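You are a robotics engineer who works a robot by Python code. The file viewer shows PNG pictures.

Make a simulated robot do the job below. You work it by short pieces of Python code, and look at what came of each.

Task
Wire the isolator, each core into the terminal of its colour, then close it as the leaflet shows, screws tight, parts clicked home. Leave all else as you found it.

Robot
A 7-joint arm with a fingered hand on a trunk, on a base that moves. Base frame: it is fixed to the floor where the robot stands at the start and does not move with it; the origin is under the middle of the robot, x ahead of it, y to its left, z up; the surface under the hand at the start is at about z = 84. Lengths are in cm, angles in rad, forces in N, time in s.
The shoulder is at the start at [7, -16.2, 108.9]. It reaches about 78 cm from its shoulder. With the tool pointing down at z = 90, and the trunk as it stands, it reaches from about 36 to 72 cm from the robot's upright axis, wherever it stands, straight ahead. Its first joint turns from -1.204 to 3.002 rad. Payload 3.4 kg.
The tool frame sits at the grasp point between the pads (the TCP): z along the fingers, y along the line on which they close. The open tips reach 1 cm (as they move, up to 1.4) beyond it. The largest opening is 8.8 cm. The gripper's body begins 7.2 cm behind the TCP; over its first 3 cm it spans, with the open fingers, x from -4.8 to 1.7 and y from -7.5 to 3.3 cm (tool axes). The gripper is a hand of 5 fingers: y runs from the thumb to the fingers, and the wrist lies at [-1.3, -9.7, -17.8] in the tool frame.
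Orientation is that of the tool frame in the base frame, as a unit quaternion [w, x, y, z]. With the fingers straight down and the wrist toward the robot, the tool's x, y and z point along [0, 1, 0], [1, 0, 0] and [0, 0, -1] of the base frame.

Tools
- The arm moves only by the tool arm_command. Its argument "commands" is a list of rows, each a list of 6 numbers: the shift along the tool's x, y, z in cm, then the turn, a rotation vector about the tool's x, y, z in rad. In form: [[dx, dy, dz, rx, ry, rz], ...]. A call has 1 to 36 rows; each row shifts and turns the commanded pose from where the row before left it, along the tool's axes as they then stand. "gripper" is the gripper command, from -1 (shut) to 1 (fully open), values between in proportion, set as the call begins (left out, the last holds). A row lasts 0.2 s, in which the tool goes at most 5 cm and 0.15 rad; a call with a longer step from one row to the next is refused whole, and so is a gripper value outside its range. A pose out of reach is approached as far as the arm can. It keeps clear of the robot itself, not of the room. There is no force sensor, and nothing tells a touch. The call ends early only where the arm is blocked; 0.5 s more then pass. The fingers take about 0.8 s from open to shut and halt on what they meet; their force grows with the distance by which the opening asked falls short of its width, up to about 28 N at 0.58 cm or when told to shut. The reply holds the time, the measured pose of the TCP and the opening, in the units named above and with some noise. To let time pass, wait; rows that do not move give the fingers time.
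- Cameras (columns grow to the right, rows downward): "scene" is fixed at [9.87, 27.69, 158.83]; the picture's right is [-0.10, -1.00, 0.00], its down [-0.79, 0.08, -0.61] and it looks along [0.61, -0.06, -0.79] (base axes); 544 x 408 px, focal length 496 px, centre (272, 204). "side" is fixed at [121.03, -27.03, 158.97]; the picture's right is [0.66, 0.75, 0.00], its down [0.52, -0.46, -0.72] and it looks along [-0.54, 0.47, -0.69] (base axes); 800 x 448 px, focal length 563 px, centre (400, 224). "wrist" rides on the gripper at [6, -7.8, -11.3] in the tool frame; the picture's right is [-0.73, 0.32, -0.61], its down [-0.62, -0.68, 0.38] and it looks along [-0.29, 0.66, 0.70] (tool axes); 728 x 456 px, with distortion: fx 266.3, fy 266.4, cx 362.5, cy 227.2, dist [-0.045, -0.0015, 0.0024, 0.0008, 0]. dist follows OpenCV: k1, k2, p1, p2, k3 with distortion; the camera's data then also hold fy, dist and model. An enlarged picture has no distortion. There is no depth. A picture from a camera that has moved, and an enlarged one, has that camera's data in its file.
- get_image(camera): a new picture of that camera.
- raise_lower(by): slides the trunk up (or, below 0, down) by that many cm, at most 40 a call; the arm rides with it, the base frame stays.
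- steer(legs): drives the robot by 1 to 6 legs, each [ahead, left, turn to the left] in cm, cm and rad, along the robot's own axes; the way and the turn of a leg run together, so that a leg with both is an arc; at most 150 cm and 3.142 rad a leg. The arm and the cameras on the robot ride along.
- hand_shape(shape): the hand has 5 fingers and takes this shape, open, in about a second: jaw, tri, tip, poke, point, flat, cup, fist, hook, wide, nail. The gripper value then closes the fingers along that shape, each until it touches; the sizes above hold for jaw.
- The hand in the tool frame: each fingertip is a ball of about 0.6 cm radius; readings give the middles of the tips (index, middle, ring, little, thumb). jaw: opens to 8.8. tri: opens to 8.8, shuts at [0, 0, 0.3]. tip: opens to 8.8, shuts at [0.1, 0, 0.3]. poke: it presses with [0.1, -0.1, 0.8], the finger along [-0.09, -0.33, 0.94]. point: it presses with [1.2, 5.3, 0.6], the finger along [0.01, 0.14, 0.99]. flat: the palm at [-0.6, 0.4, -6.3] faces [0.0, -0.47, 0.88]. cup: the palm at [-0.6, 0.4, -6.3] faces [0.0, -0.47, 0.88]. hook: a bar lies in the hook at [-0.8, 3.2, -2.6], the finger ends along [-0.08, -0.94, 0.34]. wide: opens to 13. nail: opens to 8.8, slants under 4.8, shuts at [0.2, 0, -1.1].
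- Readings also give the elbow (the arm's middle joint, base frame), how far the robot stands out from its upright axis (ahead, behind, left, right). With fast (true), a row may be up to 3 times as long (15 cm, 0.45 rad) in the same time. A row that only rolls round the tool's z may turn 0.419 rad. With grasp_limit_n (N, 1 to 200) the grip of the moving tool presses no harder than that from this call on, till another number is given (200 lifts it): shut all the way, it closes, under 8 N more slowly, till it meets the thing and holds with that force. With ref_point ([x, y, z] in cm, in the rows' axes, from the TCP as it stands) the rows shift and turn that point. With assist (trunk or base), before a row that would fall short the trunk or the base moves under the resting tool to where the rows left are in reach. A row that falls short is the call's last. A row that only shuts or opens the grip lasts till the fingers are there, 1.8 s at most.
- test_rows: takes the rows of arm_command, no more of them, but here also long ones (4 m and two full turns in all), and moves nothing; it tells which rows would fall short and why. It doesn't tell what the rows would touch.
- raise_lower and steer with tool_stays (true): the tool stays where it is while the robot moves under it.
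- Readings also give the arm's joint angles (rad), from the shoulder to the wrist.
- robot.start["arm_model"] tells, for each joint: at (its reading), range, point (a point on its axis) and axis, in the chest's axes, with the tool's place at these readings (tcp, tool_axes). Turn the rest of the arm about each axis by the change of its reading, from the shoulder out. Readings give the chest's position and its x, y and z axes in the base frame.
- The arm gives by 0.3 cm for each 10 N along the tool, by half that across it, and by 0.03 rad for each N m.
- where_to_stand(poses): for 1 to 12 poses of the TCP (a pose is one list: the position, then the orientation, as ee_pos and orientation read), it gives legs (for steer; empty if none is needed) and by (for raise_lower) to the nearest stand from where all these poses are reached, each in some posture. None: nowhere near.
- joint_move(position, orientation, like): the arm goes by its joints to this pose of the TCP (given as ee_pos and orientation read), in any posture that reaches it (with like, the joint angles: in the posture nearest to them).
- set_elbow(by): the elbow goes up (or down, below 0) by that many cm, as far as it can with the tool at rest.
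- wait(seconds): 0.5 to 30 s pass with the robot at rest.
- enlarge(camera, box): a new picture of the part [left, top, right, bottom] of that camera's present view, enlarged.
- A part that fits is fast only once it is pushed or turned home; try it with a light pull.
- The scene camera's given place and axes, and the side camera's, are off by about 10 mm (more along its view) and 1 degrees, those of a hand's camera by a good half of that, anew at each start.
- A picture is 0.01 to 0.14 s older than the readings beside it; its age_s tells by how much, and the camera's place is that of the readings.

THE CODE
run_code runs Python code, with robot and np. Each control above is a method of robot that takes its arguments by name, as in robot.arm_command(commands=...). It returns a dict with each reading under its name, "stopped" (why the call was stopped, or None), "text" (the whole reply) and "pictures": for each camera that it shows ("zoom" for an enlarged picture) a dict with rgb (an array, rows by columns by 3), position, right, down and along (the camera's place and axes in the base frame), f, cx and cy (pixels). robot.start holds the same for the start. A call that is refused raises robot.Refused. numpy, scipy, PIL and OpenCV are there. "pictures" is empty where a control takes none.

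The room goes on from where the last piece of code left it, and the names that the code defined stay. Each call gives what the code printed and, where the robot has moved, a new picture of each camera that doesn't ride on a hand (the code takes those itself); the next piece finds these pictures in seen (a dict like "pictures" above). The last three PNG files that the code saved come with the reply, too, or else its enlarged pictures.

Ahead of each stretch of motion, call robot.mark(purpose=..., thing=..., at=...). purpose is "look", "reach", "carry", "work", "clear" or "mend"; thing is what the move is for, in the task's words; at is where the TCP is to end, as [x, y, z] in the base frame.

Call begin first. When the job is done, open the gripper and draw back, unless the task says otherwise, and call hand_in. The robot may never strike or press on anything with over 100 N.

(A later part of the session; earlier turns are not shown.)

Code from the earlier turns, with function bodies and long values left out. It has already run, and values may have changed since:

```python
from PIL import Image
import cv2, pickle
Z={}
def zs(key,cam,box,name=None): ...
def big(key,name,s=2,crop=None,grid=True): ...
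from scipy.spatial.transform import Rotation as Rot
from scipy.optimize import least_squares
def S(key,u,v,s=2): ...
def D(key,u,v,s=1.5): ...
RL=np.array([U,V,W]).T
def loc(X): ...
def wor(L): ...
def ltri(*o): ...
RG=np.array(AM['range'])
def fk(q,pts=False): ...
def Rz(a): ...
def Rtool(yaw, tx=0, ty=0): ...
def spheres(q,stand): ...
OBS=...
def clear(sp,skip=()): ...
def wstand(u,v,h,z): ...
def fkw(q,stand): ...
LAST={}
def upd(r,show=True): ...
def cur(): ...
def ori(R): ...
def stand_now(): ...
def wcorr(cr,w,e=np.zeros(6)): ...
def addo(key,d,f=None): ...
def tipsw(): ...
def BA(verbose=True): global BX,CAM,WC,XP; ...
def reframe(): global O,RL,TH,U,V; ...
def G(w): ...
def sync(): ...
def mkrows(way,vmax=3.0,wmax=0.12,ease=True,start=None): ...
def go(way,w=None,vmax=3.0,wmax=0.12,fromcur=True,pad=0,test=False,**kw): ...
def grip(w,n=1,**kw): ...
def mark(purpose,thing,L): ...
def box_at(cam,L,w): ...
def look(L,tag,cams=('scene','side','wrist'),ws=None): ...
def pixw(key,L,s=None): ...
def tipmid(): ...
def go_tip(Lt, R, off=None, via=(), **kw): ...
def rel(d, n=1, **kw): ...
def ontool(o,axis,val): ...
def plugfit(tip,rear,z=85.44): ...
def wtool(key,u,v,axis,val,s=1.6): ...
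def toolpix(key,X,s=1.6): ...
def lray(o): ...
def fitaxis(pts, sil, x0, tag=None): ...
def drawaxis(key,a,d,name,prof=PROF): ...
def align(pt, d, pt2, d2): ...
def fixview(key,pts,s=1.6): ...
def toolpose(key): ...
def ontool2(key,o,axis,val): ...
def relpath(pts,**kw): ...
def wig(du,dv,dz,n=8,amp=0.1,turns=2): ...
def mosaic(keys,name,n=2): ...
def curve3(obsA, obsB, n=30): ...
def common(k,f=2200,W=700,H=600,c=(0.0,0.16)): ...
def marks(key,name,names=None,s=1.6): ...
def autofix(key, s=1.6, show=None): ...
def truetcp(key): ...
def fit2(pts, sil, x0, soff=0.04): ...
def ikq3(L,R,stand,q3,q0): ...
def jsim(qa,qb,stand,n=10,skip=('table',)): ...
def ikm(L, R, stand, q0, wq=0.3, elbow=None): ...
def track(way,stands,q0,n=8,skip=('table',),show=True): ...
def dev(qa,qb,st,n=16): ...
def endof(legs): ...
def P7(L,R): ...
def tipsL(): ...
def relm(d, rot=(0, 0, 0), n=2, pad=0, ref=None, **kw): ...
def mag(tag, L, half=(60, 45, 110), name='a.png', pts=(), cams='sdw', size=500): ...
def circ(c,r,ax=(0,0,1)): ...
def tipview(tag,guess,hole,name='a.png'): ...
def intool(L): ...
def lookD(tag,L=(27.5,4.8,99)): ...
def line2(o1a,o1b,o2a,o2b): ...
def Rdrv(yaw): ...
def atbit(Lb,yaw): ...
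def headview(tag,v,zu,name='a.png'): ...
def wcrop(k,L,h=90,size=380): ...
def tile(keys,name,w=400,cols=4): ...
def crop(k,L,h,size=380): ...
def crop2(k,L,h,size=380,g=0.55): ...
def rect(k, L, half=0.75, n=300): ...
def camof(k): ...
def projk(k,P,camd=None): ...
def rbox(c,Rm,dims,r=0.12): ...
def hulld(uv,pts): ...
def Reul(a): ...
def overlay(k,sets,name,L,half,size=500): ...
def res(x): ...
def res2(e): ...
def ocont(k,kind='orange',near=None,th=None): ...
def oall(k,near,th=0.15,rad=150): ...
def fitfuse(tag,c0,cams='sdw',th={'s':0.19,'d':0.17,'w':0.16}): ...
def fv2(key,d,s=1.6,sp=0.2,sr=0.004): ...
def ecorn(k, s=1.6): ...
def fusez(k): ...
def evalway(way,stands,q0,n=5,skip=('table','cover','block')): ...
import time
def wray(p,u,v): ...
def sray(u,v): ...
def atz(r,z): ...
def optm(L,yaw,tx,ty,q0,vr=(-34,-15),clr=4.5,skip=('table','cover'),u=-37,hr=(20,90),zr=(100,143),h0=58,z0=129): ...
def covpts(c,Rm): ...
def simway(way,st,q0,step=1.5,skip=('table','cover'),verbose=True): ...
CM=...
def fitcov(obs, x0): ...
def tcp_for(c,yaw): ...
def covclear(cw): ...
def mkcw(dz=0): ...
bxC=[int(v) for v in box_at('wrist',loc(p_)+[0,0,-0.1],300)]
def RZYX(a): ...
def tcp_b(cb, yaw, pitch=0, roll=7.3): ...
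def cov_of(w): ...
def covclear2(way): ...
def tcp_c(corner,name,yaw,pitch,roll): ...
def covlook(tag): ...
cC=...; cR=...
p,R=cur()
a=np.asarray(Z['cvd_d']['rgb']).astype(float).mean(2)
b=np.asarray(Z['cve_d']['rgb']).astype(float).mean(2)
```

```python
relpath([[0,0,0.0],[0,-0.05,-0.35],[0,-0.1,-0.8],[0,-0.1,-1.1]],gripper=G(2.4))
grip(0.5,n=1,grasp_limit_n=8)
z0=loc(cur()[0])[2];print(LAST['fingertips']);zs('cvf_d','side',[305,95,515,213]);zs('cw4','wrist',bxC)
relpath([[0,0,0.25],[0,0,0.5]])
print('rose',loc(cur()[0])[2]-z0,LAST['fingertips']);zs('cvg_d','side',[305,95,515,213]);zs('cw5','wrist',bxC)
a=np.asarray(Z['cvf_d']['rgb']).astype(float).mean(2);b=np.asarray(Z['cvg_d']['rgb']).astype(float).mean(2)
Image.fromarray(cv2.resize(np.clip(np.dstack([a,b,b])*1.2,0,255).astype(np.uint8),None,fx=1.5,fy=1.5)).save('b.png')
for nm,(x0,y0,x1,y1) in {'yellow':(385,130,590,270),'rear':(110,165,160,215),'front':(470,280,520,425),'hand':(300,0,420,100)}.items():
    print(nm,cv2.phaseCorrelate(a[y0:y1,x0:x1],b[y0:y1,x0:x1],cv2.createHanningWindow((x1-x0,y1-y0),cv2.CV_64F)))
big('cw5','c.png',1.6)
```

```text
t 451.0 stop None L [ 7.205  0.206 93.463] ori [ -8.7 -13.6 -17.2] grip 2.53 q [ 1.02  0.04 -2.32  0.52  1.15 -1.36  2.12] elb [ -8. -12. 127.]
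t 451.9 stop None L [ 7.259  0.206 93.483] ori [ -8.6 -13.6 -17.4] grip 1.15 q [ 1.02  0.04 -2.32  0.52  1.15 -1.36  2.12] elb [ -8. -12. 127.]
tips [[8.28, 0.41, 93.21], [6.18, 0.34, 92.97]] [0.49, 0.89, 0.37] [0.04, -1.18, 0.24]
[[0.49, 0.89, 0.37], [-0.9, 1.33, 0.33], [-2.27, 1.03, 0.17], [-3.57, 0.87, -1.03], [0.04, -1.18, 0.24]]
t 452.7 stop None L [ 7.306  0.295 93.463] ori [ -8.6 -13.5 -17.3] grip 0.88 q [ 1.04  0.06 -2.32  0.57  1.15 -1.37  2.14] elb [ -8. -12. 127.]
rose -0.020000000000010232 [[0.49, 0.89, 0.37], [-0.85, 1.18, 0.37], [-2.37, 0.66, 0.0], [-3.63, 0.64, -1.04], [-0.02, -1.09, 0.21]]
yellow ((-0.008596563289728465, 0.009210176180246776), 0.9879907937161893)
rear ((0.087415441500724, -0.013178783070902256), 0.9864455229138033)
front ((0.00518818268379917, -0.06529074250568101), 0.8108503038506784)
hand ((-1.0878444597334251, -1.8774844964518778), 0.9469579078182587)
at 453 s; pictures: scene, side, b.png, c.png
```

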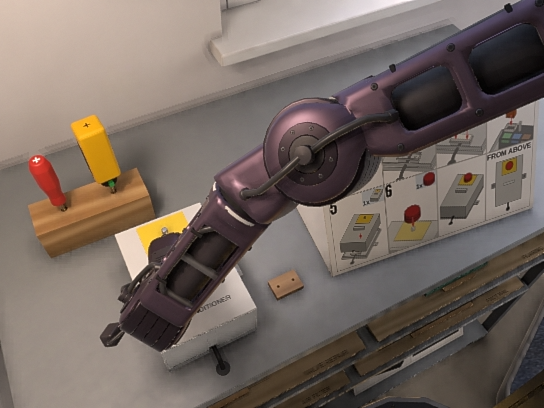

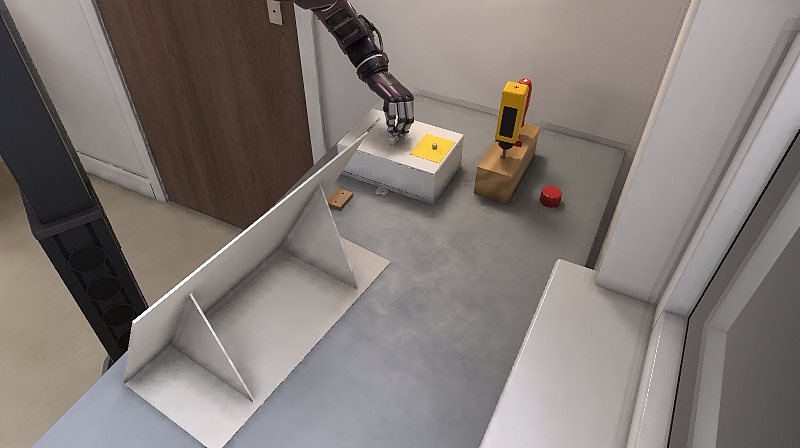

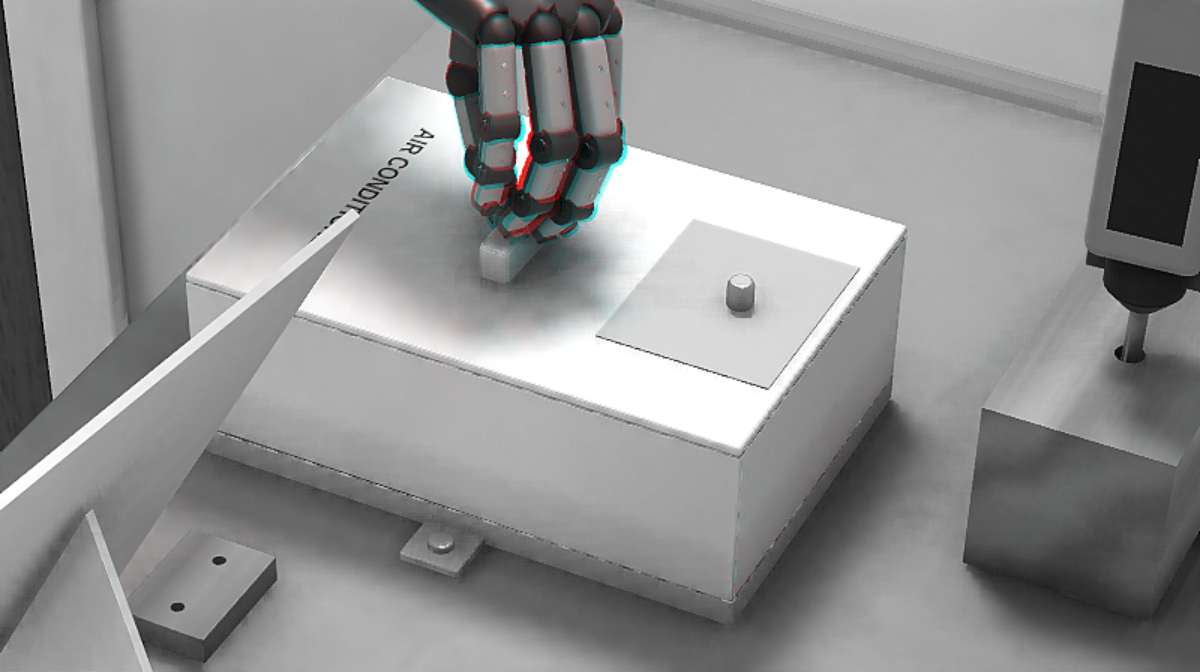

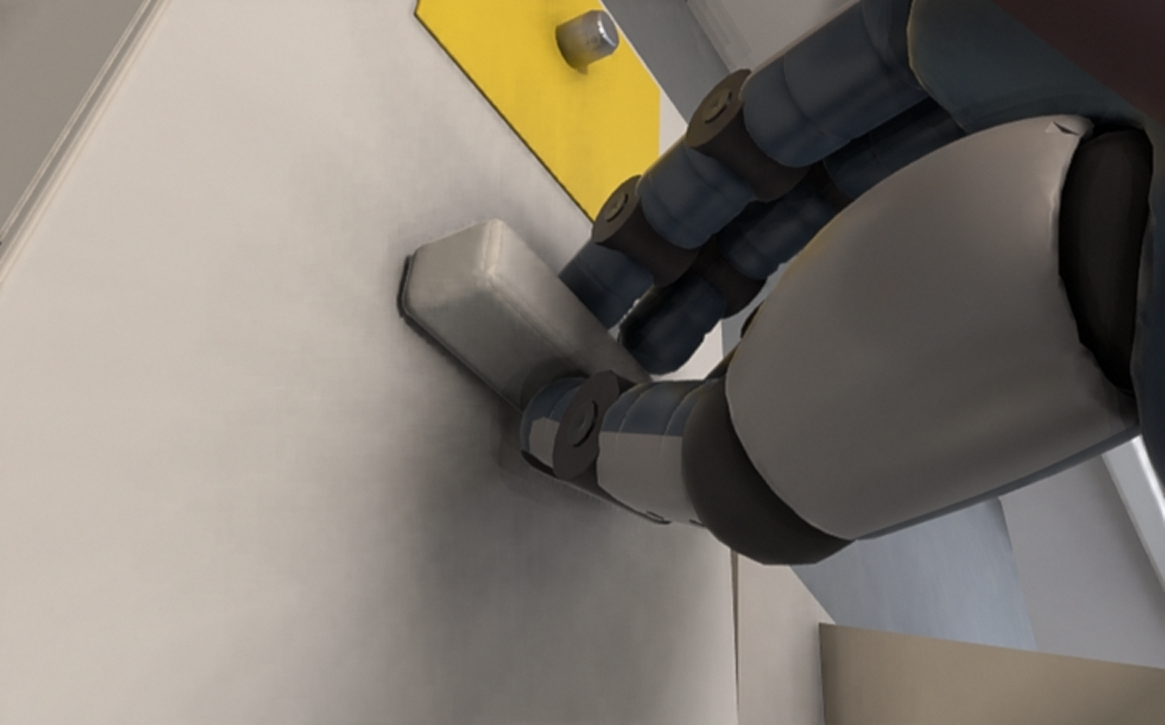

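```python
look((39.2,4.2,86),'kn0',cams=('scene','side'))
zs('lf6','scene',[385,150,544,269]);big('lf6','c.png',2)
OBS['box']=([8.0,0,88.2],[10.85,7.33,3.9],None);OBS['bar']=([7.25,0,92.9],[0.5,2.9,0.8],None);OBS['slider']=([31,4.8,94],[1.3,0.6,0.6],None)
OBS.pop('cover',None);OBS.pop('block',None)
def popt(L,x0,u=-37,free=(1,1,1,1,1,1),clr=4.5,mar=0.35,wt=(0.02,0.12,0.08),pref=(80,-3,0),vr=(-34,1),skip=('table',)):
    # x: q(7), v, heading, chest z, yaw, tx, ty
    x0=np.array(x0,float);fr=np.r_[np.ones(7),free].astype(bool)
    def full(y): x=x0.copy();x[fr]=y;return x
    def res(y):
        x=full(y);st=wstand(u,*x[7:10]);pp,RR=fkw(x[:7],st);c=np.concatenate(list(clear(spheres(x[:7],st),skip).values()))
        m=np.r_[x[:7]-RG[:,0],RG[:,1]-x[:7],x[3]-0.25]
        return np.r_[(pp-wor(L))*10,Rot.from_matrix(RR@Rtool(*x[10:]).T).as_rotvec()*200,np.clip(clr-c,0,None),np.clip(mar-m,0,None)*8,(x[10:]-pref)*wt,max(x[7]-vr[1],0)*5,max(vr[0]-x[7],0)*5,max(x[9]-143,0)]
    s=least_squares(res,x0[fr],x_scale=np.r_[np.ones(7),10,30,10,30,30,30][fr],max_nfev=60);x=full(s.x);st=wstand(u,*x[7:10])
    P=fk(x[:7],True)[2]@Rz(st[2]).T+[st[0],st[1],st[3]]
    print('cost %.2f'%s.cost,'q',x[:7].round(2),'stand',x[7:10].round(1),'ori',x[10:].round(0),'elb',loc(P[3]).round(0),{k:round(float(v.min()),1) for k,v in clear(spheres(x[:7],st),skip).items() if v.min()<clr+0.5});return x
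t0=time.time()
for x0 in ([1.85,1.4,-2.18,0.68,2.48,-1.03,-1.47,-1,61,107,85,0,-12],[1.1,1.24,-0.68,0.5,1.77,-1.2,-1.35,-8,60,108,77,-3,-8],[1.5,1.2,-1.8,0.6,2.0,-1.1,-0.9,-12,55,112,70,0,-8]):
    xk=popt(np.array([39.2,4.2,86.3]),x0)
print(time.time()-t0)
```

```text
cost 0.11 q [ 1.89  1.4  -2.17  0.59  2.51 -1.07 -1.23] stand [ -8.   66.8 104.2] ori [76. -6. -3.] elb [ 11. -13. 105.] {'wood': 4.4, 'yellow': 4.3, 'slider': 4.4}
cost 0.13 q [ 1.41  1.42 -1.55  0.59  2.33 -1.07 -1.2 ] stand [ -8.5  67.7 106. ] ori [76. -6. -3.] elb [ 11. -13. 105.] {'wood': 4.4, 'yellow': 4.3, 'slider': 4.4}
cost 0.13 q [ 1.54  1.41 -1.7   0.59  2.37 -1.07 -1.21] stand [ -8.3  67.  105.6] ori [76. -6. -3.] elb [ 11. -13. 105.] {'wood': 4.4, 'yellow': 4.3, 'slider': 4.4}
5.360012769699097
at 453 s; pictures: a.png, b.png, c.png
```

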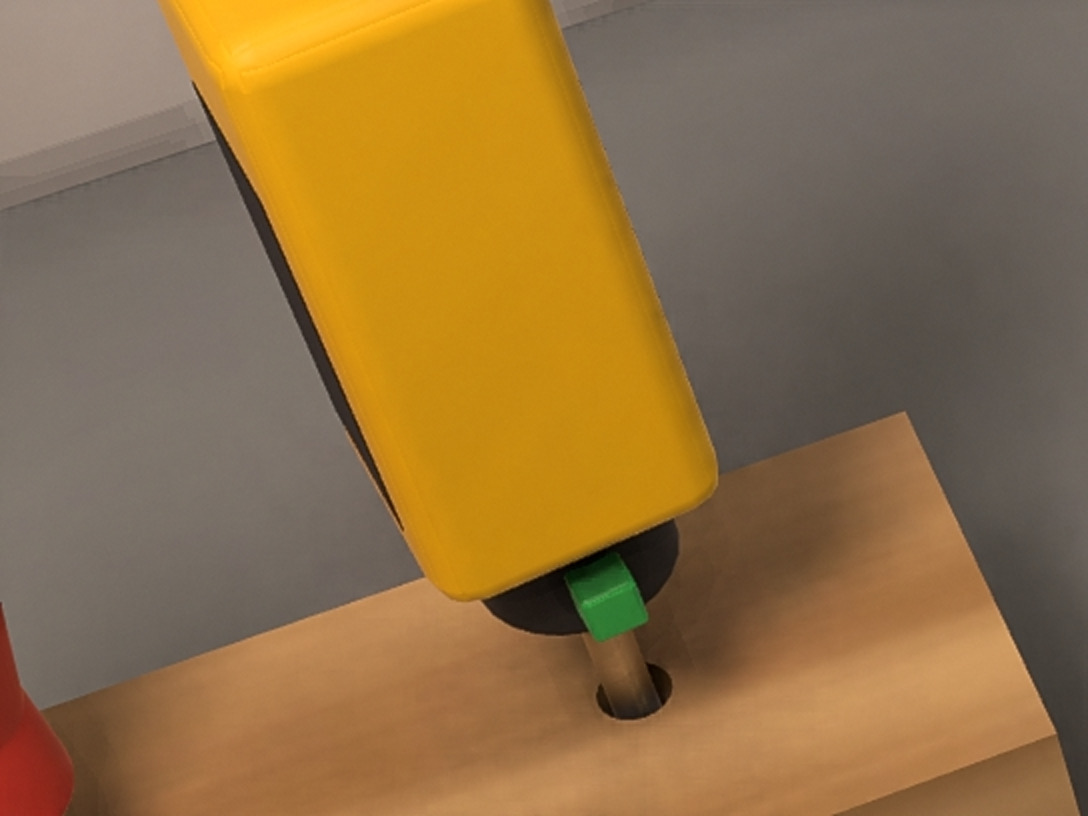

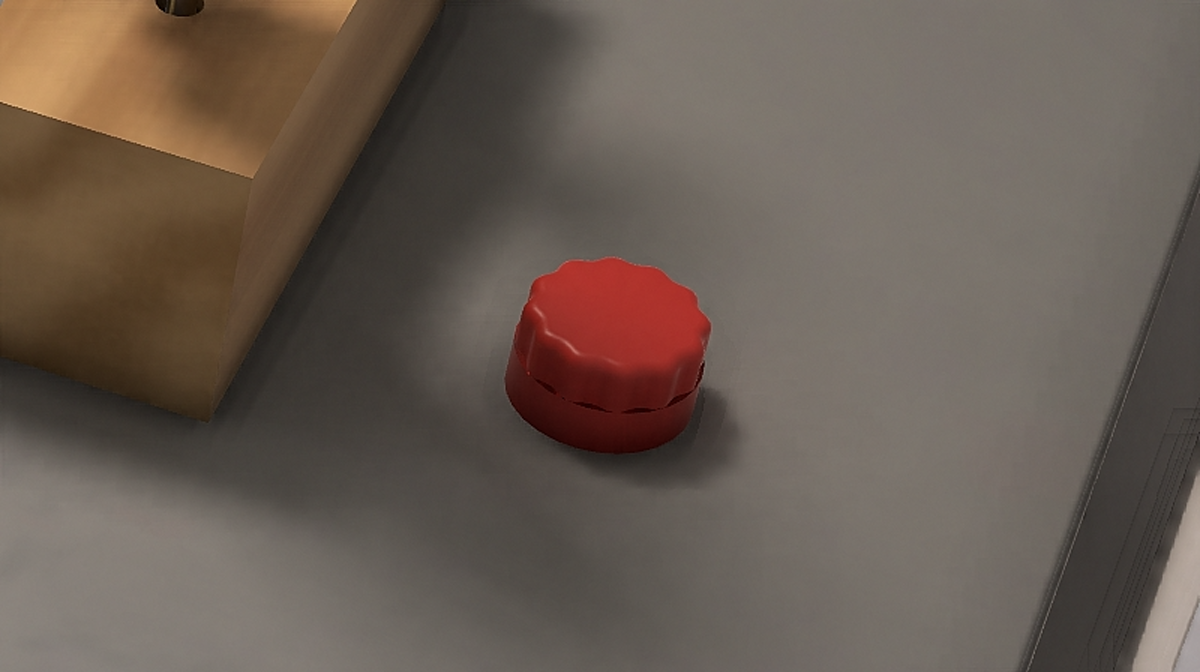

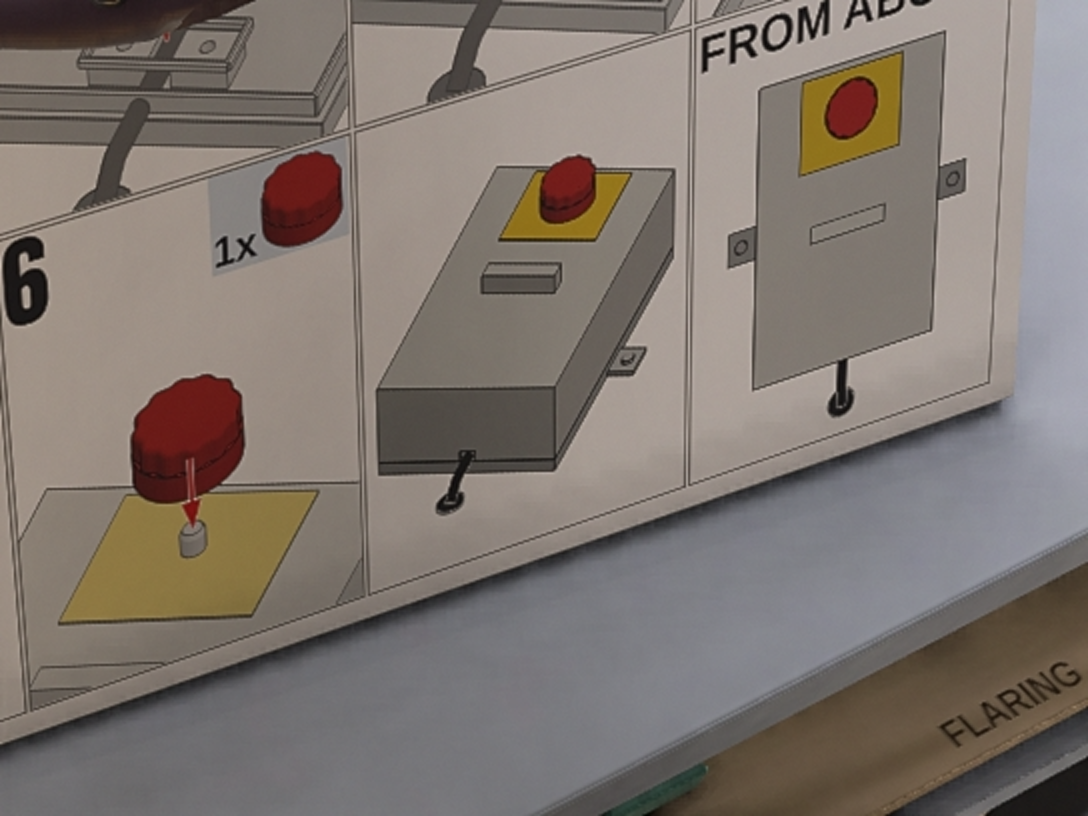

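```python
def cyl(c,Rm,r,h,n=48,rt=None):
    a=np.linspace(0,2*np.pi,n,endpoint=False);o=[]
    for rr,z in ((r,0),(r,h*0.46),((rt or r),h*0.5),((rt or r),h-0.15),((rt or r)-0.12,h)): o.append(np.c_[rr*np.cos(a),rr*np.sin(a),np.full(n,z)])
    return np.vstack(o)@Rm.T+c
ck=ocont('kn0_d','red',near=np.array([39.2,4.2,85.5]),th=0.16)
s=least_squares(lambda x:hulld(projk('kn0_d',cyl([x[0],x[1],84.32],np.eye(3),x[2],x[3],rt=x[4])),ck),[39.2,4.2,2,2.5,1.95],loss='soft_l1');print(s.x,s.fun.std())
KB=np.array([s.x[0],s.x[1],84.32]);KR,KH,KT=s.x[2:]
overlay('kn0_d',[(cyl(KB,np.eye(3),KR,KH,rt=KT),(0,255,0),1)],'a.png',KB+[0,0,1.2],90)
print('stud',ltri(S('cvd_s',405,109),D('cvd_d',741,281)))
RK=Rtool(76,-4,-3);LK=KB+[0,0,1.55+0.3]+0.1*(RL.T@RK[:,0]);print(LK)
stK=(-37,-8.3,67,105.5);qK,e,P=ikm(LK,RK,wstand(*stK),xk[:7]);print(qK.round(2),e)
for dz in (0,3,8,14,20): print(dz,{k:round(float(v.min()),1) for k,v in clear(spheres(qK,wstand(*stK[:3],stK[3]+dz)),('table',)).items() if v.min()<7})
st=stand_now();qn=np.array(LAST['joint angles']);p,R=cur();L0=loc(p)
Lu,Ru=L0+[0,-0.8,5],Rtool(-3,-13,-13)
qU=track([(L0,R),(Lu,Ru)],st,qn);print(dev(qU,qK,st));jsim(qU,qK,st)
```

```text
[39.326  4.44   2.055  2.359  1.991] 0.719282938080433
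stud (array([15.49 , -0.07 , 93.243]), np.float64(0.012))
[39.229  4.465 86.165]
[ 1.55  1.37 -1.71  0.53  2.35 -1.1  -1.2 ] 3.195407052247306e-05
0 {'wood': 4.5, 'yellow': 3.8, 'wallB': 5.8, 'slider': 4.4}
3 {'wood': 5.4, 'yellow': 3.8, 'wallB': 5.8, 'slider': 4.8}
8 {'yellow': 3.8, 'wallB': 5.8, 'slider': 5.9}
14 {'yellow': 5.4, 'wallB': 5.8}
20 {'wallB': 5.8}
   [ 7.3 -0.5 98.5] q [ 1.32  0.22 -2.48  1.19  1.11 -1.36  2.45] err 0.00 elbow [ -1. -11. 135.] {'box': 3.3, 'bar': 2.6}
[ 2.2  0.  42.4]
  0.0 tcp [ 7. -0. 98.] zdir [ 0.2 -0.2 -0.9] elb [ -1. -11. 135.] {}
  0.1 tcp [ 10.  -3. 100.] zdir [ 0.  -0.4 -0.9] elb [  2. -13. 136.] {}
  0.2 tcp [ 13.  -5. 101.] zdir [-0.1 -0.5 -0.9] elb [  4. -16. 137.] {}
  0.3 tcp [ 16.  -7. 103.] zdir [-0.3 -0.5 -0.8] elb [  6. -18. 138.] {}
  0.4 tcp [ 19.  -9. 106.] zdir [-0.4 -0.5 -0.8] elb [  8. -21. 139.] {}
  0.5 tcp [ 22. -11. 108.] zdir [-0.5 -0.5 -0.7] elb [  9. -24. 140.] {}
  0.6 tcp [ 25. -13. 111.] zdir [-0.5 -0.4 -0.8] elb [ 11. -27. 141.] {}
  0.7 tcp [ 29. -15. 114.] zdir [-0.4 -0.3 -0.8] elb [ 11. -31. 142.] {}
  0.8 tcp [ 32. -19. 118.] zdir [-0.3 -0.2 -0.9] elb [ 11. -34. 143.] {}
  0.9 tcp [ 36. -23. 121.] zdir [-0.2 -0.1 -1. ] elb [ 11. -38. 144.] {}
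  1.0 tcp [ 40. -28. 125.] zdir [ 0.1  0.  -1. ] elb [ 11. -41. 144.] {'wallB': 4.8}
at 453 s; pictures: a.png
```

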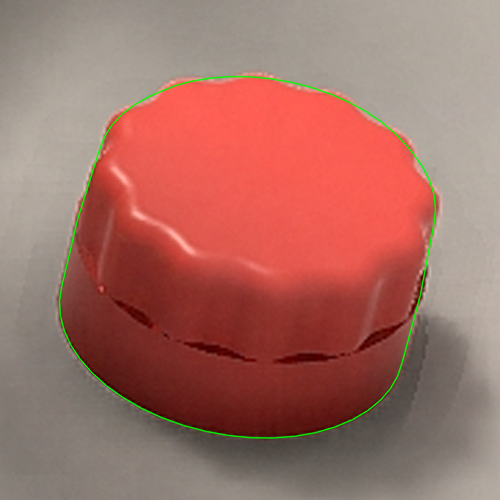

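```python
import inspect
print(OBS)
print(cur())
```

```text
{'leaf': (array([  4.6  , -44.762,  97.586]), [np.float64(21.05264917415383), np.float64(15.040445214487503), 0.3], array([[-0.114,  0.49 , -0.864],
       [-0.993, -0.056,  0.099],
       [ 0.   ,  0.87 ,  0.493]])), 'leafrib': ([9, -30, 90], [9, 0.5, 6], array([[ 0.994,  0.11 ,  0.   ],
       [-0.11 ,  0.994, -0.   ],
       [-0.   ,  0.   ,  1.   ]])), 'wood': ([28.25, 9.2, 87.8], [3.5, 9.8, 3.5], None), 'yellow': ([28.4, 4.8, 99.8], [2.1, 2.1, 7.1], None), 'red': ([28.1, 13.5, 98], [1.45, 1.45, 5.8], None), 'wallL': ([0, 40, 100], [200, 11, 200], None), 'wallB': ([60, 0, 100], [10, 200, 200], None), 'sill': ([50, -74.4, 96.6], [4, 50, 1.6], None), 'table': ([20, -28, 82.35], [29.3, 57, 2], None), 'box': ([8.0, 0, 88.2], [10.85, 7.33, 3.9], None), 'bar': ([7.25, 0, 92.9], [0.5, 2.9, 0.8], None), 'slider': ([31, 4.8, 94], [1.3, 0.6, 0.6], None)}
(array([48.89, 35.91, 93.35]), array([[-0.158,  0.945,  0.286],
       [ 0.944,  0.229, -0.236],
       [-0.289,  0.233, -0.929]]))
at 453 s; pictures: none, as the robot has not moved
```

```python
from PIL import Image
r=robot.get_image(camera='side');Image.fromarray(r['pictures']['side']['rgb']).resize((1400,784),Image.LANCZOS).save('a.png')
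r=robot.get_image(camera='scene');Image.fromarray(r['pictures']['scene']['rgb']).resize((1088,816),Image.LANCZOS).save('b.png')
zs('kn0','side',box_at('side',KB+[0,0,1.2],100));big('kn0','c.png',s=1.5)
```

```text
at 453 s; pictures: a.png, b.png, c.png
```

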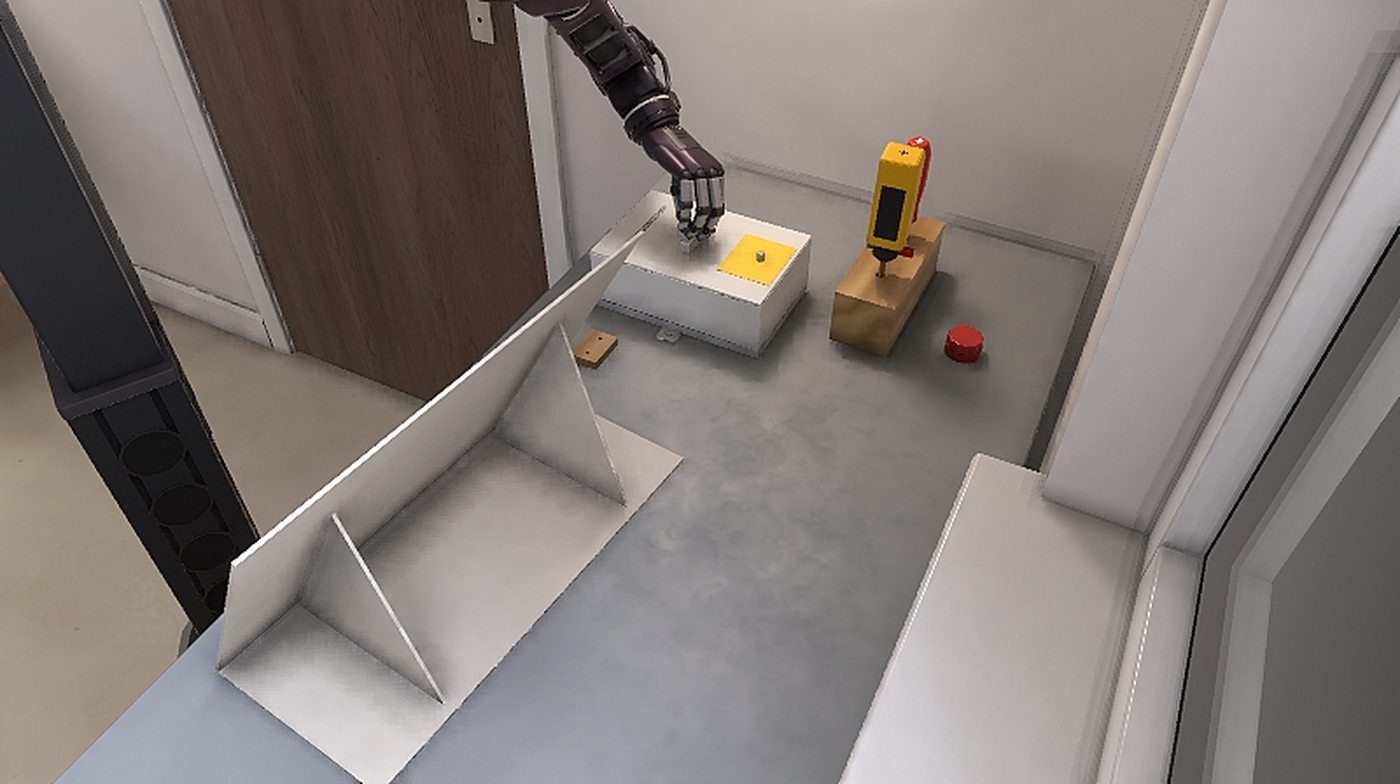

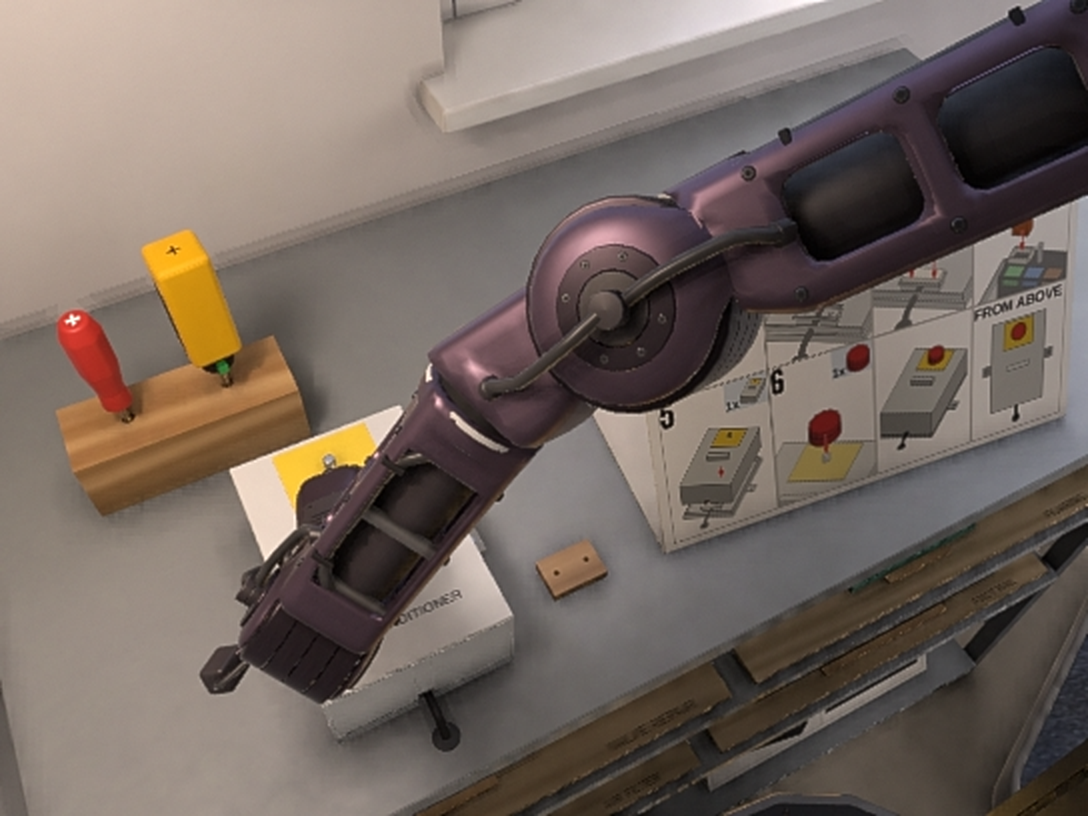

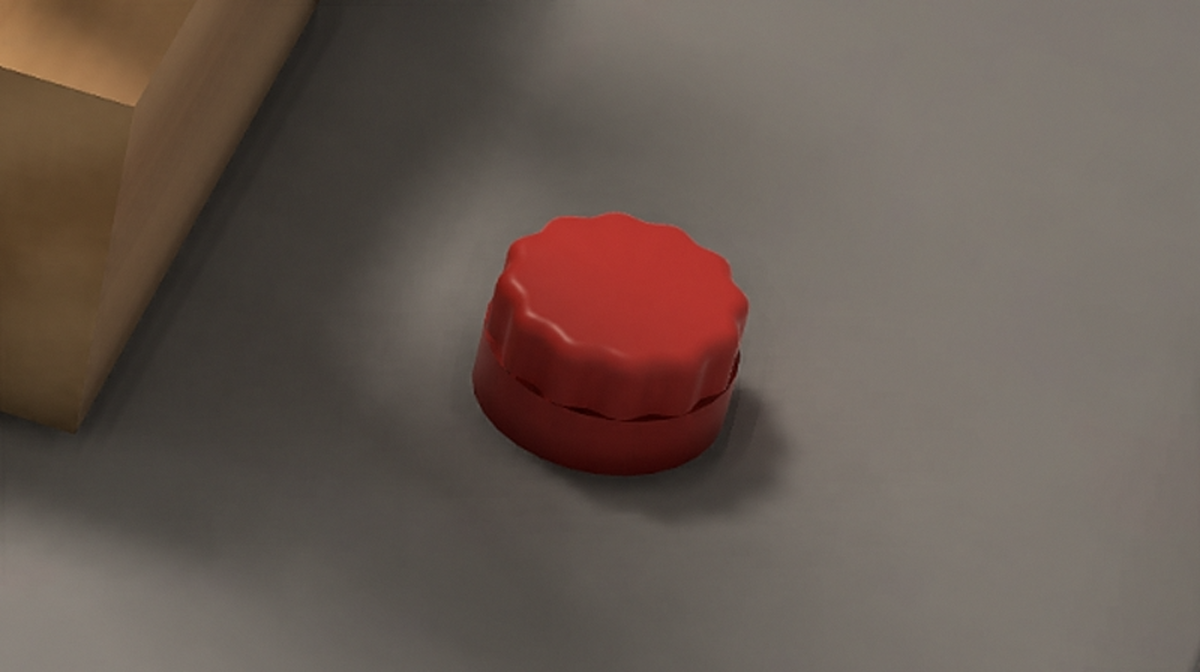

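```python
zs('lf6','scene',[378,135,538,255]);big('lf6','a.png',s=2)
ST=np.array([15.49,-0.07,93.24])
zs('st0','side',box_at('side',ST,100));big('st0','b.png',s=1.5)
zs('st1','scene',box_at('scene',ST,70));big('st1','c.png',s=1.5)
print(qK,stK,LK,ori if False else '')
print(RG)
qg=track([(LK+[0,0,12],RK),(LK,RK)],[wstand(-37,-8.3,67,117.5),wstand(-37,-8.3,67,105.5)],qK)
```

```text
[ 1.549  1.374 -1.713  0.533  2.346 -1.104 -1.203] (-37, -8.3, 67, 105.5) [39.229  4.465 86.165] 
[[-1.152  2.967]
 [-0.401  2.566]
 [-2.566  2.566]
 [ 0.035  2.513]
 [-2.862  2.862]
 [-1.414  1.414]
 [-3.002  3.002]]
   [39.2  4.5 86.2] q [ 1.55  1.37 -1.71  0.53  2.35 -1.1  -1.2 ] err 0.00 elbow [ 11. -12. 105.] {'yellow': 3.8}
at 453 s; pictures: a.png, b.png, c.png
```

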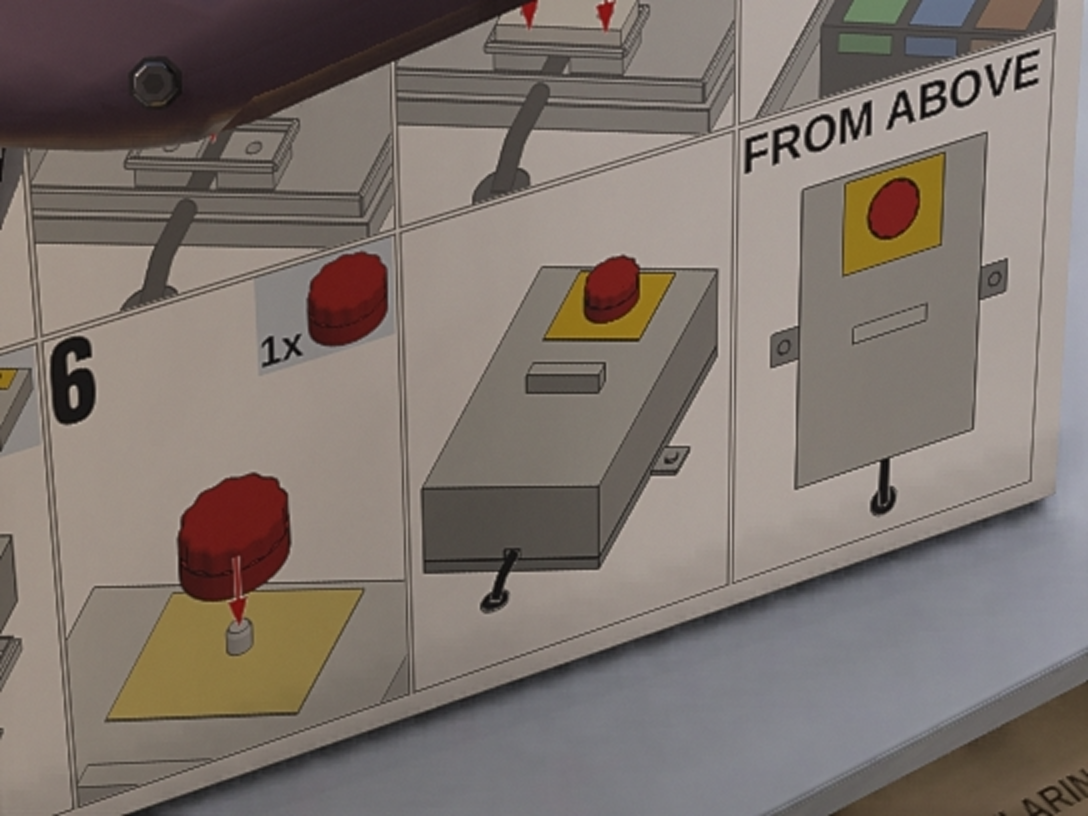

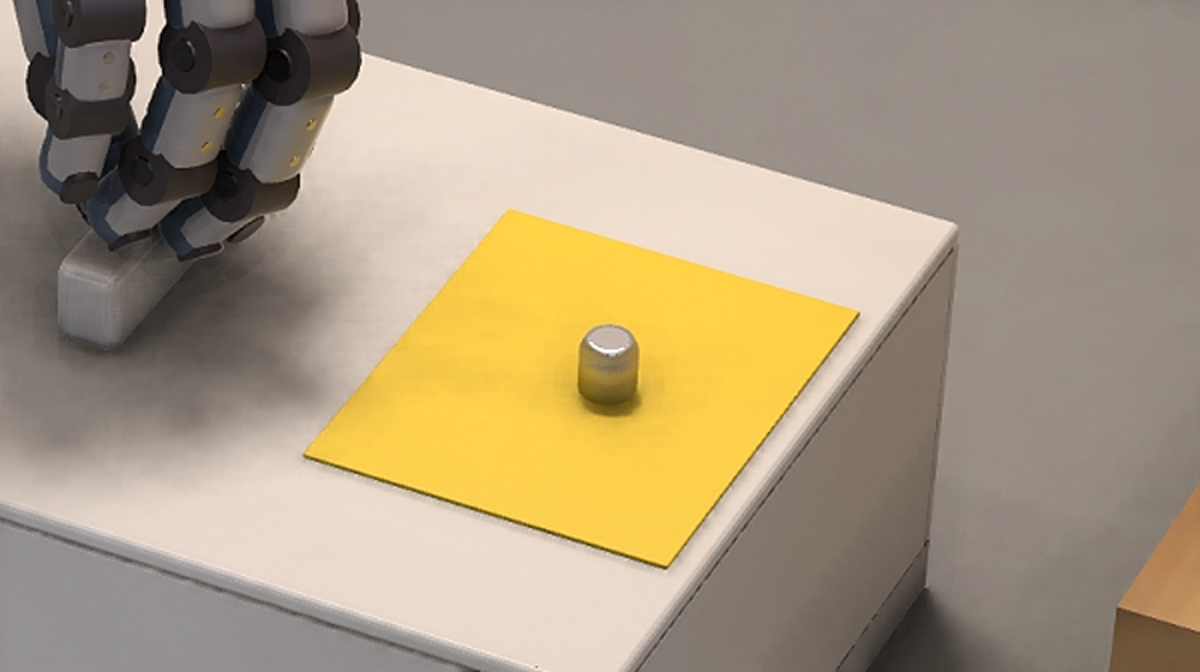

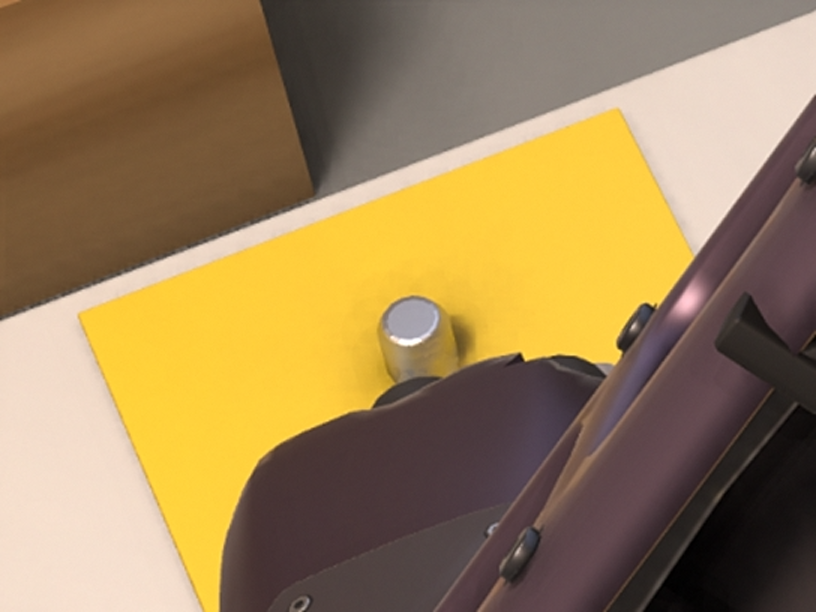

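```python
for zc in (115.5,119.5,125):
    dz=zc-105.5
    st=wstand(-37,-8.3,67,zc)
    print('chest',zc)
    for yaw in (76,60,90):
        R1=Rtool(yaw,-4,-3)
        print(' yaw',yaw)
        way=[(LK+[0,0,dz],RK),(np.array([37.5,-5,LK[2]+dz]),RK),(np.array([30,-8.5,98.]),RK),(np.array([21,-6.5,97.]),R1),(np.array([15.4,0,96.]),R1),(np.array([15.4,0,93.5]),R1)]
        o=simway(way,st,qK)
        print('   min clear',o[:,8].min().round(1),'max e',o[:,7].max().round(2))
```

```text
chest 115.5
 yaw 76
   [37.5 -5.  96.2] [ 1.57  1.64 -1.7   0.74  2.33 -1.14 -1.26] e 0.00 c 2.0 [  9. -20. 115.]
   [30.  -8.5 98. ] [ 1.52  2.   -1.58  1.33  2.16 -1.04 -1.01] e 0.00 c 0.4 [  3. -29. 116.]
   [21.  -6.5 97. ] [ 1.44  2.22 -1.6   1.84  2.04 -0.81 -0.75] e 0.00 c 1.1 [ -2. -33. 118.]
   [15.4  0.  96. ] [ 1.29  2.17 -1.55  2.13  1.75 -0.6  -0.31] e 0.00 c 5.3 [ -0. -32. 120.]
   [15.4  0.  93.5] [ 1.28  2.15 -1.64  2.12  1.7  -0.51 -0.31] e 0.00 c 3.3 [  0. -32. 120.]
   min clear -0.1 max e 0.0
 yaw 60
   [37.5 -5.  96.2] [ 1.57  1.64 -1.7   0.74  2.33 -1.14 -1.26] e 0.00 c 2.0 [  9. -20. 115.]
   [30.  -8.5 98. ] [ 1.52  2.   -1.58  1.33  2.16 -1.04 -1.01] e 0.00 c 0.4 [  3. -29. 116.]
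   [21.  -6.5 97. ] [ 1.26  2.26 -1.55  1.98  1.8  -0.58 -0.27] e 0.00 c 2.8 [ -3. -34. 121.]
   [15.4  0.  96. ] [ 1.22  2.19 -1.53  2.26  1.27 -0.58  0.37] e 0.00 c 5.8 [ -1. -32. 121.]
   [15.4  0.  93.5] [ 1.26  2.16 -1.64  2.24  1.15 -0.54  0.44] e 0.00 c 3.3 [  0. -32. 120.]
   min clear -0.1 max e 0.0
 yaw 90
   [37.5 -5.  96.2] [ 1.57  1.64 -1.7   0.74  2.33 -1.14 -1.26] e 0.00 c 2.0 [  9. -20. 115.]
   [30.  -8.5 98. ] [ 1.52  2.   -1.58  1.33  2.16 -1.04 -1.01] e 0.00 c 0.4 [  3. -29. 116.]
   [21.  -6.5 97. ] [ 1.53  2.16 -1.61  1.71  2.16 -1.02 -1.05] e 0.00 c -0.1 [ -0. -32. 116.]
   [15.4  0.  96. ] [ 1.44  2.13 -1.61  2.02  1.99 -0.79 -0.74] e 0.00 c 3.5 [  0. -32. 117.]
   [15.4  0.  93.5] [ 1.45  2.12 -1.7   2.01  1.98 -0.71 -0.78] e 0.00 c 2.7 [  1. -32. 117.]
   min clear -0.1 max e 0.0
chest 119.5
 yaw 76
   [ 37.5  -5.  100.2] [ 1.57  1.64 -1.7   0.74  2.33 -1.14 -1.26] e 0.00 c 4.9 [  9. -20. 119.]
   [30.  -8.5 98. ] [ 1.53  1.99 -1.73  1.32  2.25 -0.93 -1.11] e 0.00 c 2.1 [  4. -29. 120.]
   [21.  -6.5 97. ] [ 1.4   2.19 -1.72  1.82  2.1  -0.67 -0.85] e 0.00 c 2.0 [ -1. -33. 122.]
   [15.4  0.  96. ] [ 1.13  2.12 -1.63  2.11  1.74 -0.38 -0.34] e 0.00 c 5.8 [  1. -31. 125.]
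   [15.4  0.  93.5] [ 1.12  2.08 -1.7   2.08  1.69 -0.29 -0.32] e 0.00 c 3.3 [  2. -30. 125.]
   min clear 1.8 max e 0.0
 yaw 60
   [ 37.5  -5.  100.2] [ 1.57  1.64 -1.7   0.74  2.33 -1.14 -1.26] e 0.00 c 4.9 [  9. -20. 119.]
   [30.  -8.5 98. ] [ 1.53  1.99 -1.73  1.32  2.25 -0.93 -1.11] e 0.00 c 2.1 [  4. -29. 120.]
   [21.  -6.5 97. ] [ 1.11  2.21 -1.64  1.96  1.87 -0.35 -0.34] e 0.00 c 3.9 [ -1. -32. 127.]
   [15.4  0.  96. ] [ 1.19  2.14 -1.66  2.23  1.04 -0.46  0.54] e 0.00 c 5.8 [  1. -31. 125.]
   [15.4  0.  93.5] [ 1.26  2.1  -1.79  2.2   0.91 -0.44  0.61] e 0.00 c 3.3 [  1. -31. 123.]
   min clear 2.1 max e 0.0
 yaw 90
   [ 37.5  -5.  100.2] [ 1.57  1.64 -1.7   0.74  2.33 -1.14 -1.26] e 0.00 c 4.9 [  9. -20. 119.]
   [30.  -8.5 98. ] [ 1.53  1.99 -1.73  1.32  2.25 -0.93 -1.11] e 0.00 c 2.1 [  4. -29. 120.]
   [21.  -6.5 97. ] [ 1.51  2.14 -1.75  1.69  2.21 -0.9  -1.16] e 0.00 c 1.3 [  0. -32. 120.]
   [15.4  0.  96. ] [ 1.38  2.1  -1.73  1.99  2.02 -0.63 -0.83] e 0.00 c 4.6 [  1. -31. 122.]
   [15.4  0.  93.5] [ 1.4   2.07 -1.82  1.97  2.03 -0.56 -0.88] e 0.00 c 3.3 [  2. -31. 121.]
   min clear 1.3 max e 0.0
chest 125
 yaw 76
   [ 37.5  -5.  105.7] [ 1.57  1.64 -1.7   0.74  2.33 -1.14 -1.26] e 0.00 c 7.6 [  9. -20. 125.]
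   [30.  -8.5 98. ] [ 1.56  1.94 -1.95  1.26  2.41 -0.79 -1.28] e 0.00 c 4.5 [  5. -28. 124.]
   [21.  -6.5 97. ] [ 1.37  2.11 -1.9   1.77  2.26 -0.48 -1.05] e 0.00 c 3.2 [  1. -32. 127.]
   [15.4  0.  96. ] [ 0.77  2.   -1.61  2.04  2.08 -0.03 -0.67] e 0.00 c 5.8 [  5. -26. 132.]
   [15.4  0.  93.5] [ 0.82  1.94 -1.7   2.    2.06  0.01 -0.68] e 0.00 c 3.3 [  5. -26. 131.]
   min clear 3.2 max e 0.0
 yaw 60
   [ 37.5  -5.  105.7] [ 1.57  1.64 -1.7   0.74  2.33 -1.14 -1.26] e 0.00 c 7.6 [  9. -20. 125.]
   [30.  -8.5 98. ] [ 1.56  1.94 -1.95  1.26  2.41 -0.79 -1.28] e 0.00 c 4.5 [  5. -28. 124.]
   [21.  -6.5 97. ] [ 0.95  2.09 -1.75  1.91  2.21 -0.08 -0.68] e 0.00 c 4.7 [  2. -29. 132.]
   [15.4  0.  96. ] [ 0.27  2.03 -1.31  2.16  2.56  0.35 -0.82] e 0.00 c 5.8 [  6. -22. 136.]
   [15.4  0.  93.5] [ 0.26  1.95 -1.33  2.12  2.54  0.38 -0.82] e 0.00 c 3.3 [  7. -21. 134.]
   min clear 3.3 max e 0.0
 yaw 90
   [ 37.5  -5.  105.7] [ 1.57  1.64 -1.7   0.74  2.33 -1.14 -1.26] e 0.00 c 7.6 [  9. -20. 125.]
   [30.  -8.5 98. ] [ 1.56  1.94 -1.95  1.26  2.41 -0.79 -1.28] e 0.00 c 4.5 [  5. -28. 124.]
   [21.  -6.5 97. ] [ 1.51  2.08 -1.94  1.64  2.33 -0.75 -1.33] e 0.00 c 3.1 [  2. -31. 125.]
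   [15.4  0.  96. ] [ 1.32  2.01 -1.89  1.93  2.15 -0.43 -1.02] e 0.00 c 5.8 [  3. -29. 127.]
   [15.4  0.  93.5] [ 1.38  1.97 -2.01  1.89  2.19 -0.38 -1.1 ] e 0.00 c 3.3 [  4. -29. 126.]
   min clear 3.1 max e 0.0
at 453 s; pictures: none, as the robot has not moved
```

```python
mark('clear','cover',Lu)
r=relm([0,0,0.6],n=2,gripper=G(2.4),grasp_limit_n=8)
print(loc(cur()[0]).round(2),LAST.get('opening'))
r=go([(Lu,Ru)],w=6.2,vmax=1.6)
print(r['text'][:900])
q0=np.array(LAST[[k for k in LAST if 'joint' in k][0]])
print(q0)
jsim(q0,qK,stand_now())
```

```text
t 453.6 stop None L [ 7.319  0.354 94.383] ori [ -8.7 -13.6 -17.2] grip 2.16 q [ 1.07  0.08 -2.32  0.64  1.14 -1.39  2.17] elb [ -7. -12. 128.]
[ 7.32  0.35 94.38] None
t 455.2 stop None L [ 7.113 -0.653 98.493] ori [ -3.5 -12.9 -12.9] grip 6.11 q [ 1.3   0.26 -2.39  1.2   1.05 -1.42  2.43] elb [ -0. -12. 134.]
time: 455.2
ee_pos: [49.07, 34.96, 98.38]
orientation: [0.156, 0.586, 0.795, 0.026]
grip_width: 6.11
shape: jaw
fingertips: [[0.49, 3.68, 0.37], [-0.88, 3.66, 0.43], [-2.25, 3.66, -0.04], [-3.59, 3.78, -1.1], [0.02, -3.78, 0.17]]
joint angles: [1.295, 0.257, -2.389, 1.196, 1.049, -1.421, 2.426]
elbow: [46.45, 21.39, 134.09]
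joints allow a turn about the tool's z of: [0.349, -1.745]
trunk travel left (down, up): [-93.0, 1.0]
robot x, y, heading: [20.31, -11.59, 1.449]
stands out: [54.5, 26.1, 26.1, 29.9]
chest position: [20.34, -11.56, 144.33]
chest axes: [[0.1174, 0.9931, -0.001], [-0.9931, 0.1174, 0.0012], [0.0013, 0.0009, 1.0]]
[ 1.295  0.257 -2.389  1.196  1.049 -1.421  2.426]
  0.0 tcp [ 7. -1. 99.] zdir [ 0.2 -0.2 -1. ] elb [ -1. -12. 134.] {}
  0.1 tcp [ 10.  -3. 100.] zdir [ 0.  -0.4 -0.9] elb [  2. -14. 135.] {}
  0.2 tcp [ 13.  -6. 101.] zdir [-0.1 -0.5 -0.9] elb [  4. -17. 136.] {}
  0.3 tcp [ 16.  -8. 104.] zdir [-0.3 -0.5 -0.8] elb [  6. -19. 138.] {}
  0.4 tcp [ 19. -10. 106.] zdir [-0.4 -0.5 -0.7] elb [  8. -22. 139.] {}
  0.5 tcp [ 22. -12. 109.] zdir [-0.5 -0.5 -0.7] elb [  9. -25. 140.] {}
  0.6 tcp [ 25. -14. 111.] zdir [-0.5 -0.4 -0.8] elb [ 10. -28. 141.] {}
  0.7 tcp [ 28. -16. 114.] zdir [-0.4 -0.4 -0.8] elb [ 11. -31. 142.] {}
  0.8 tcp [ 32. -19. 118.] zdir [-0.3 -0.2 -0.9] elb [ 11. -35. 143.] {}
  0.9 tcp [ 36. -23. 121.] zdir [-0.2 -0.1 -1. ] elb [ 11. -38. 143.] {}
  1.0 tcp [ 40. -28. 125.] zdir [ 0.1  0.  -1. ] elb [ 11. -41. 144.] {'wallB': 4.9}
at 455 s; pictures: scene, side
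```

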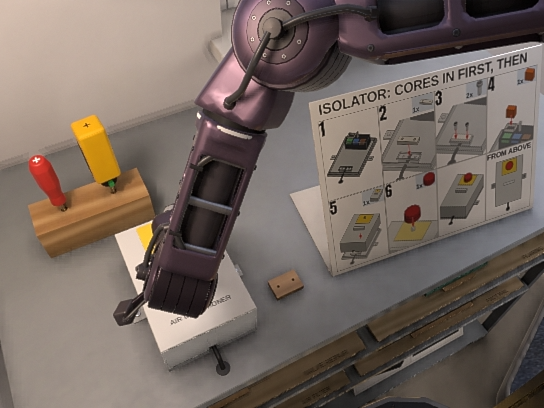

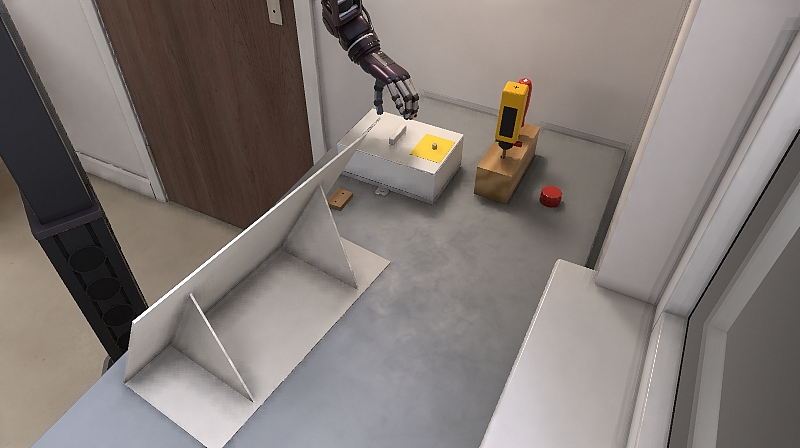

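```python
look(ST,'stA',cams=('side','wrist'),ws={'wrist':240})
pK,RKw=fkw(qK,stand_now())
mark('reach','red knob',LK)
P=P7(loc(pK),RKw)
try:
    r=upd(robot.joint_move(position=P[:3],orientation=P[3:],like=[float(a) for a in qK]))
    print(r['text'][:900])
except robot.Refused as e:
    print('refused',e)
```

```text
t 459.8 stop None L [ 40.16  -28.125 124.903] ori [69.9 -4.  -2.8] grip 6.11 q [ 1.4   1.4  -1.45  0.59  2.21 -1.11 -1.15] elb [ 11. -42. 143.]
time: 459.8
ee_pos: [90.05, 22.02, 124.79]
orientation: [0.024, -0.018, 0.999, 0.035]
grip_width: 6.11
shape: jaw
fingertips: [[0.49, 3.68, 0.37], [-0.88, 3.66, 0.43], [-2.25, 3.66, -0.04], [-3.59, 3.78, -1.1], [0.02, -3.78, 0.17]]
joint angles: [1.401, 1.398, -1.45, 0.588, 2.208, -1.112, -1.147]
elbow: [67.92, -1.91, 143.01]
trunk travel left (down, up): [-93.0, 1.0]
robot x, y, heading: [20.31, -11.59, 1.449]
stands out: [47.6, 26.1, 26.1, 72.5]
chest position: [20.65, -11.59, 144.45]
chest axes: [[0.1174, 0.9931, -0.0002], [-0.9931, 0.1174, 0.0029], [0.0029, -0.0001, 1.0]]
at 460 s; pictures: scene, side, a.png, b.png
```

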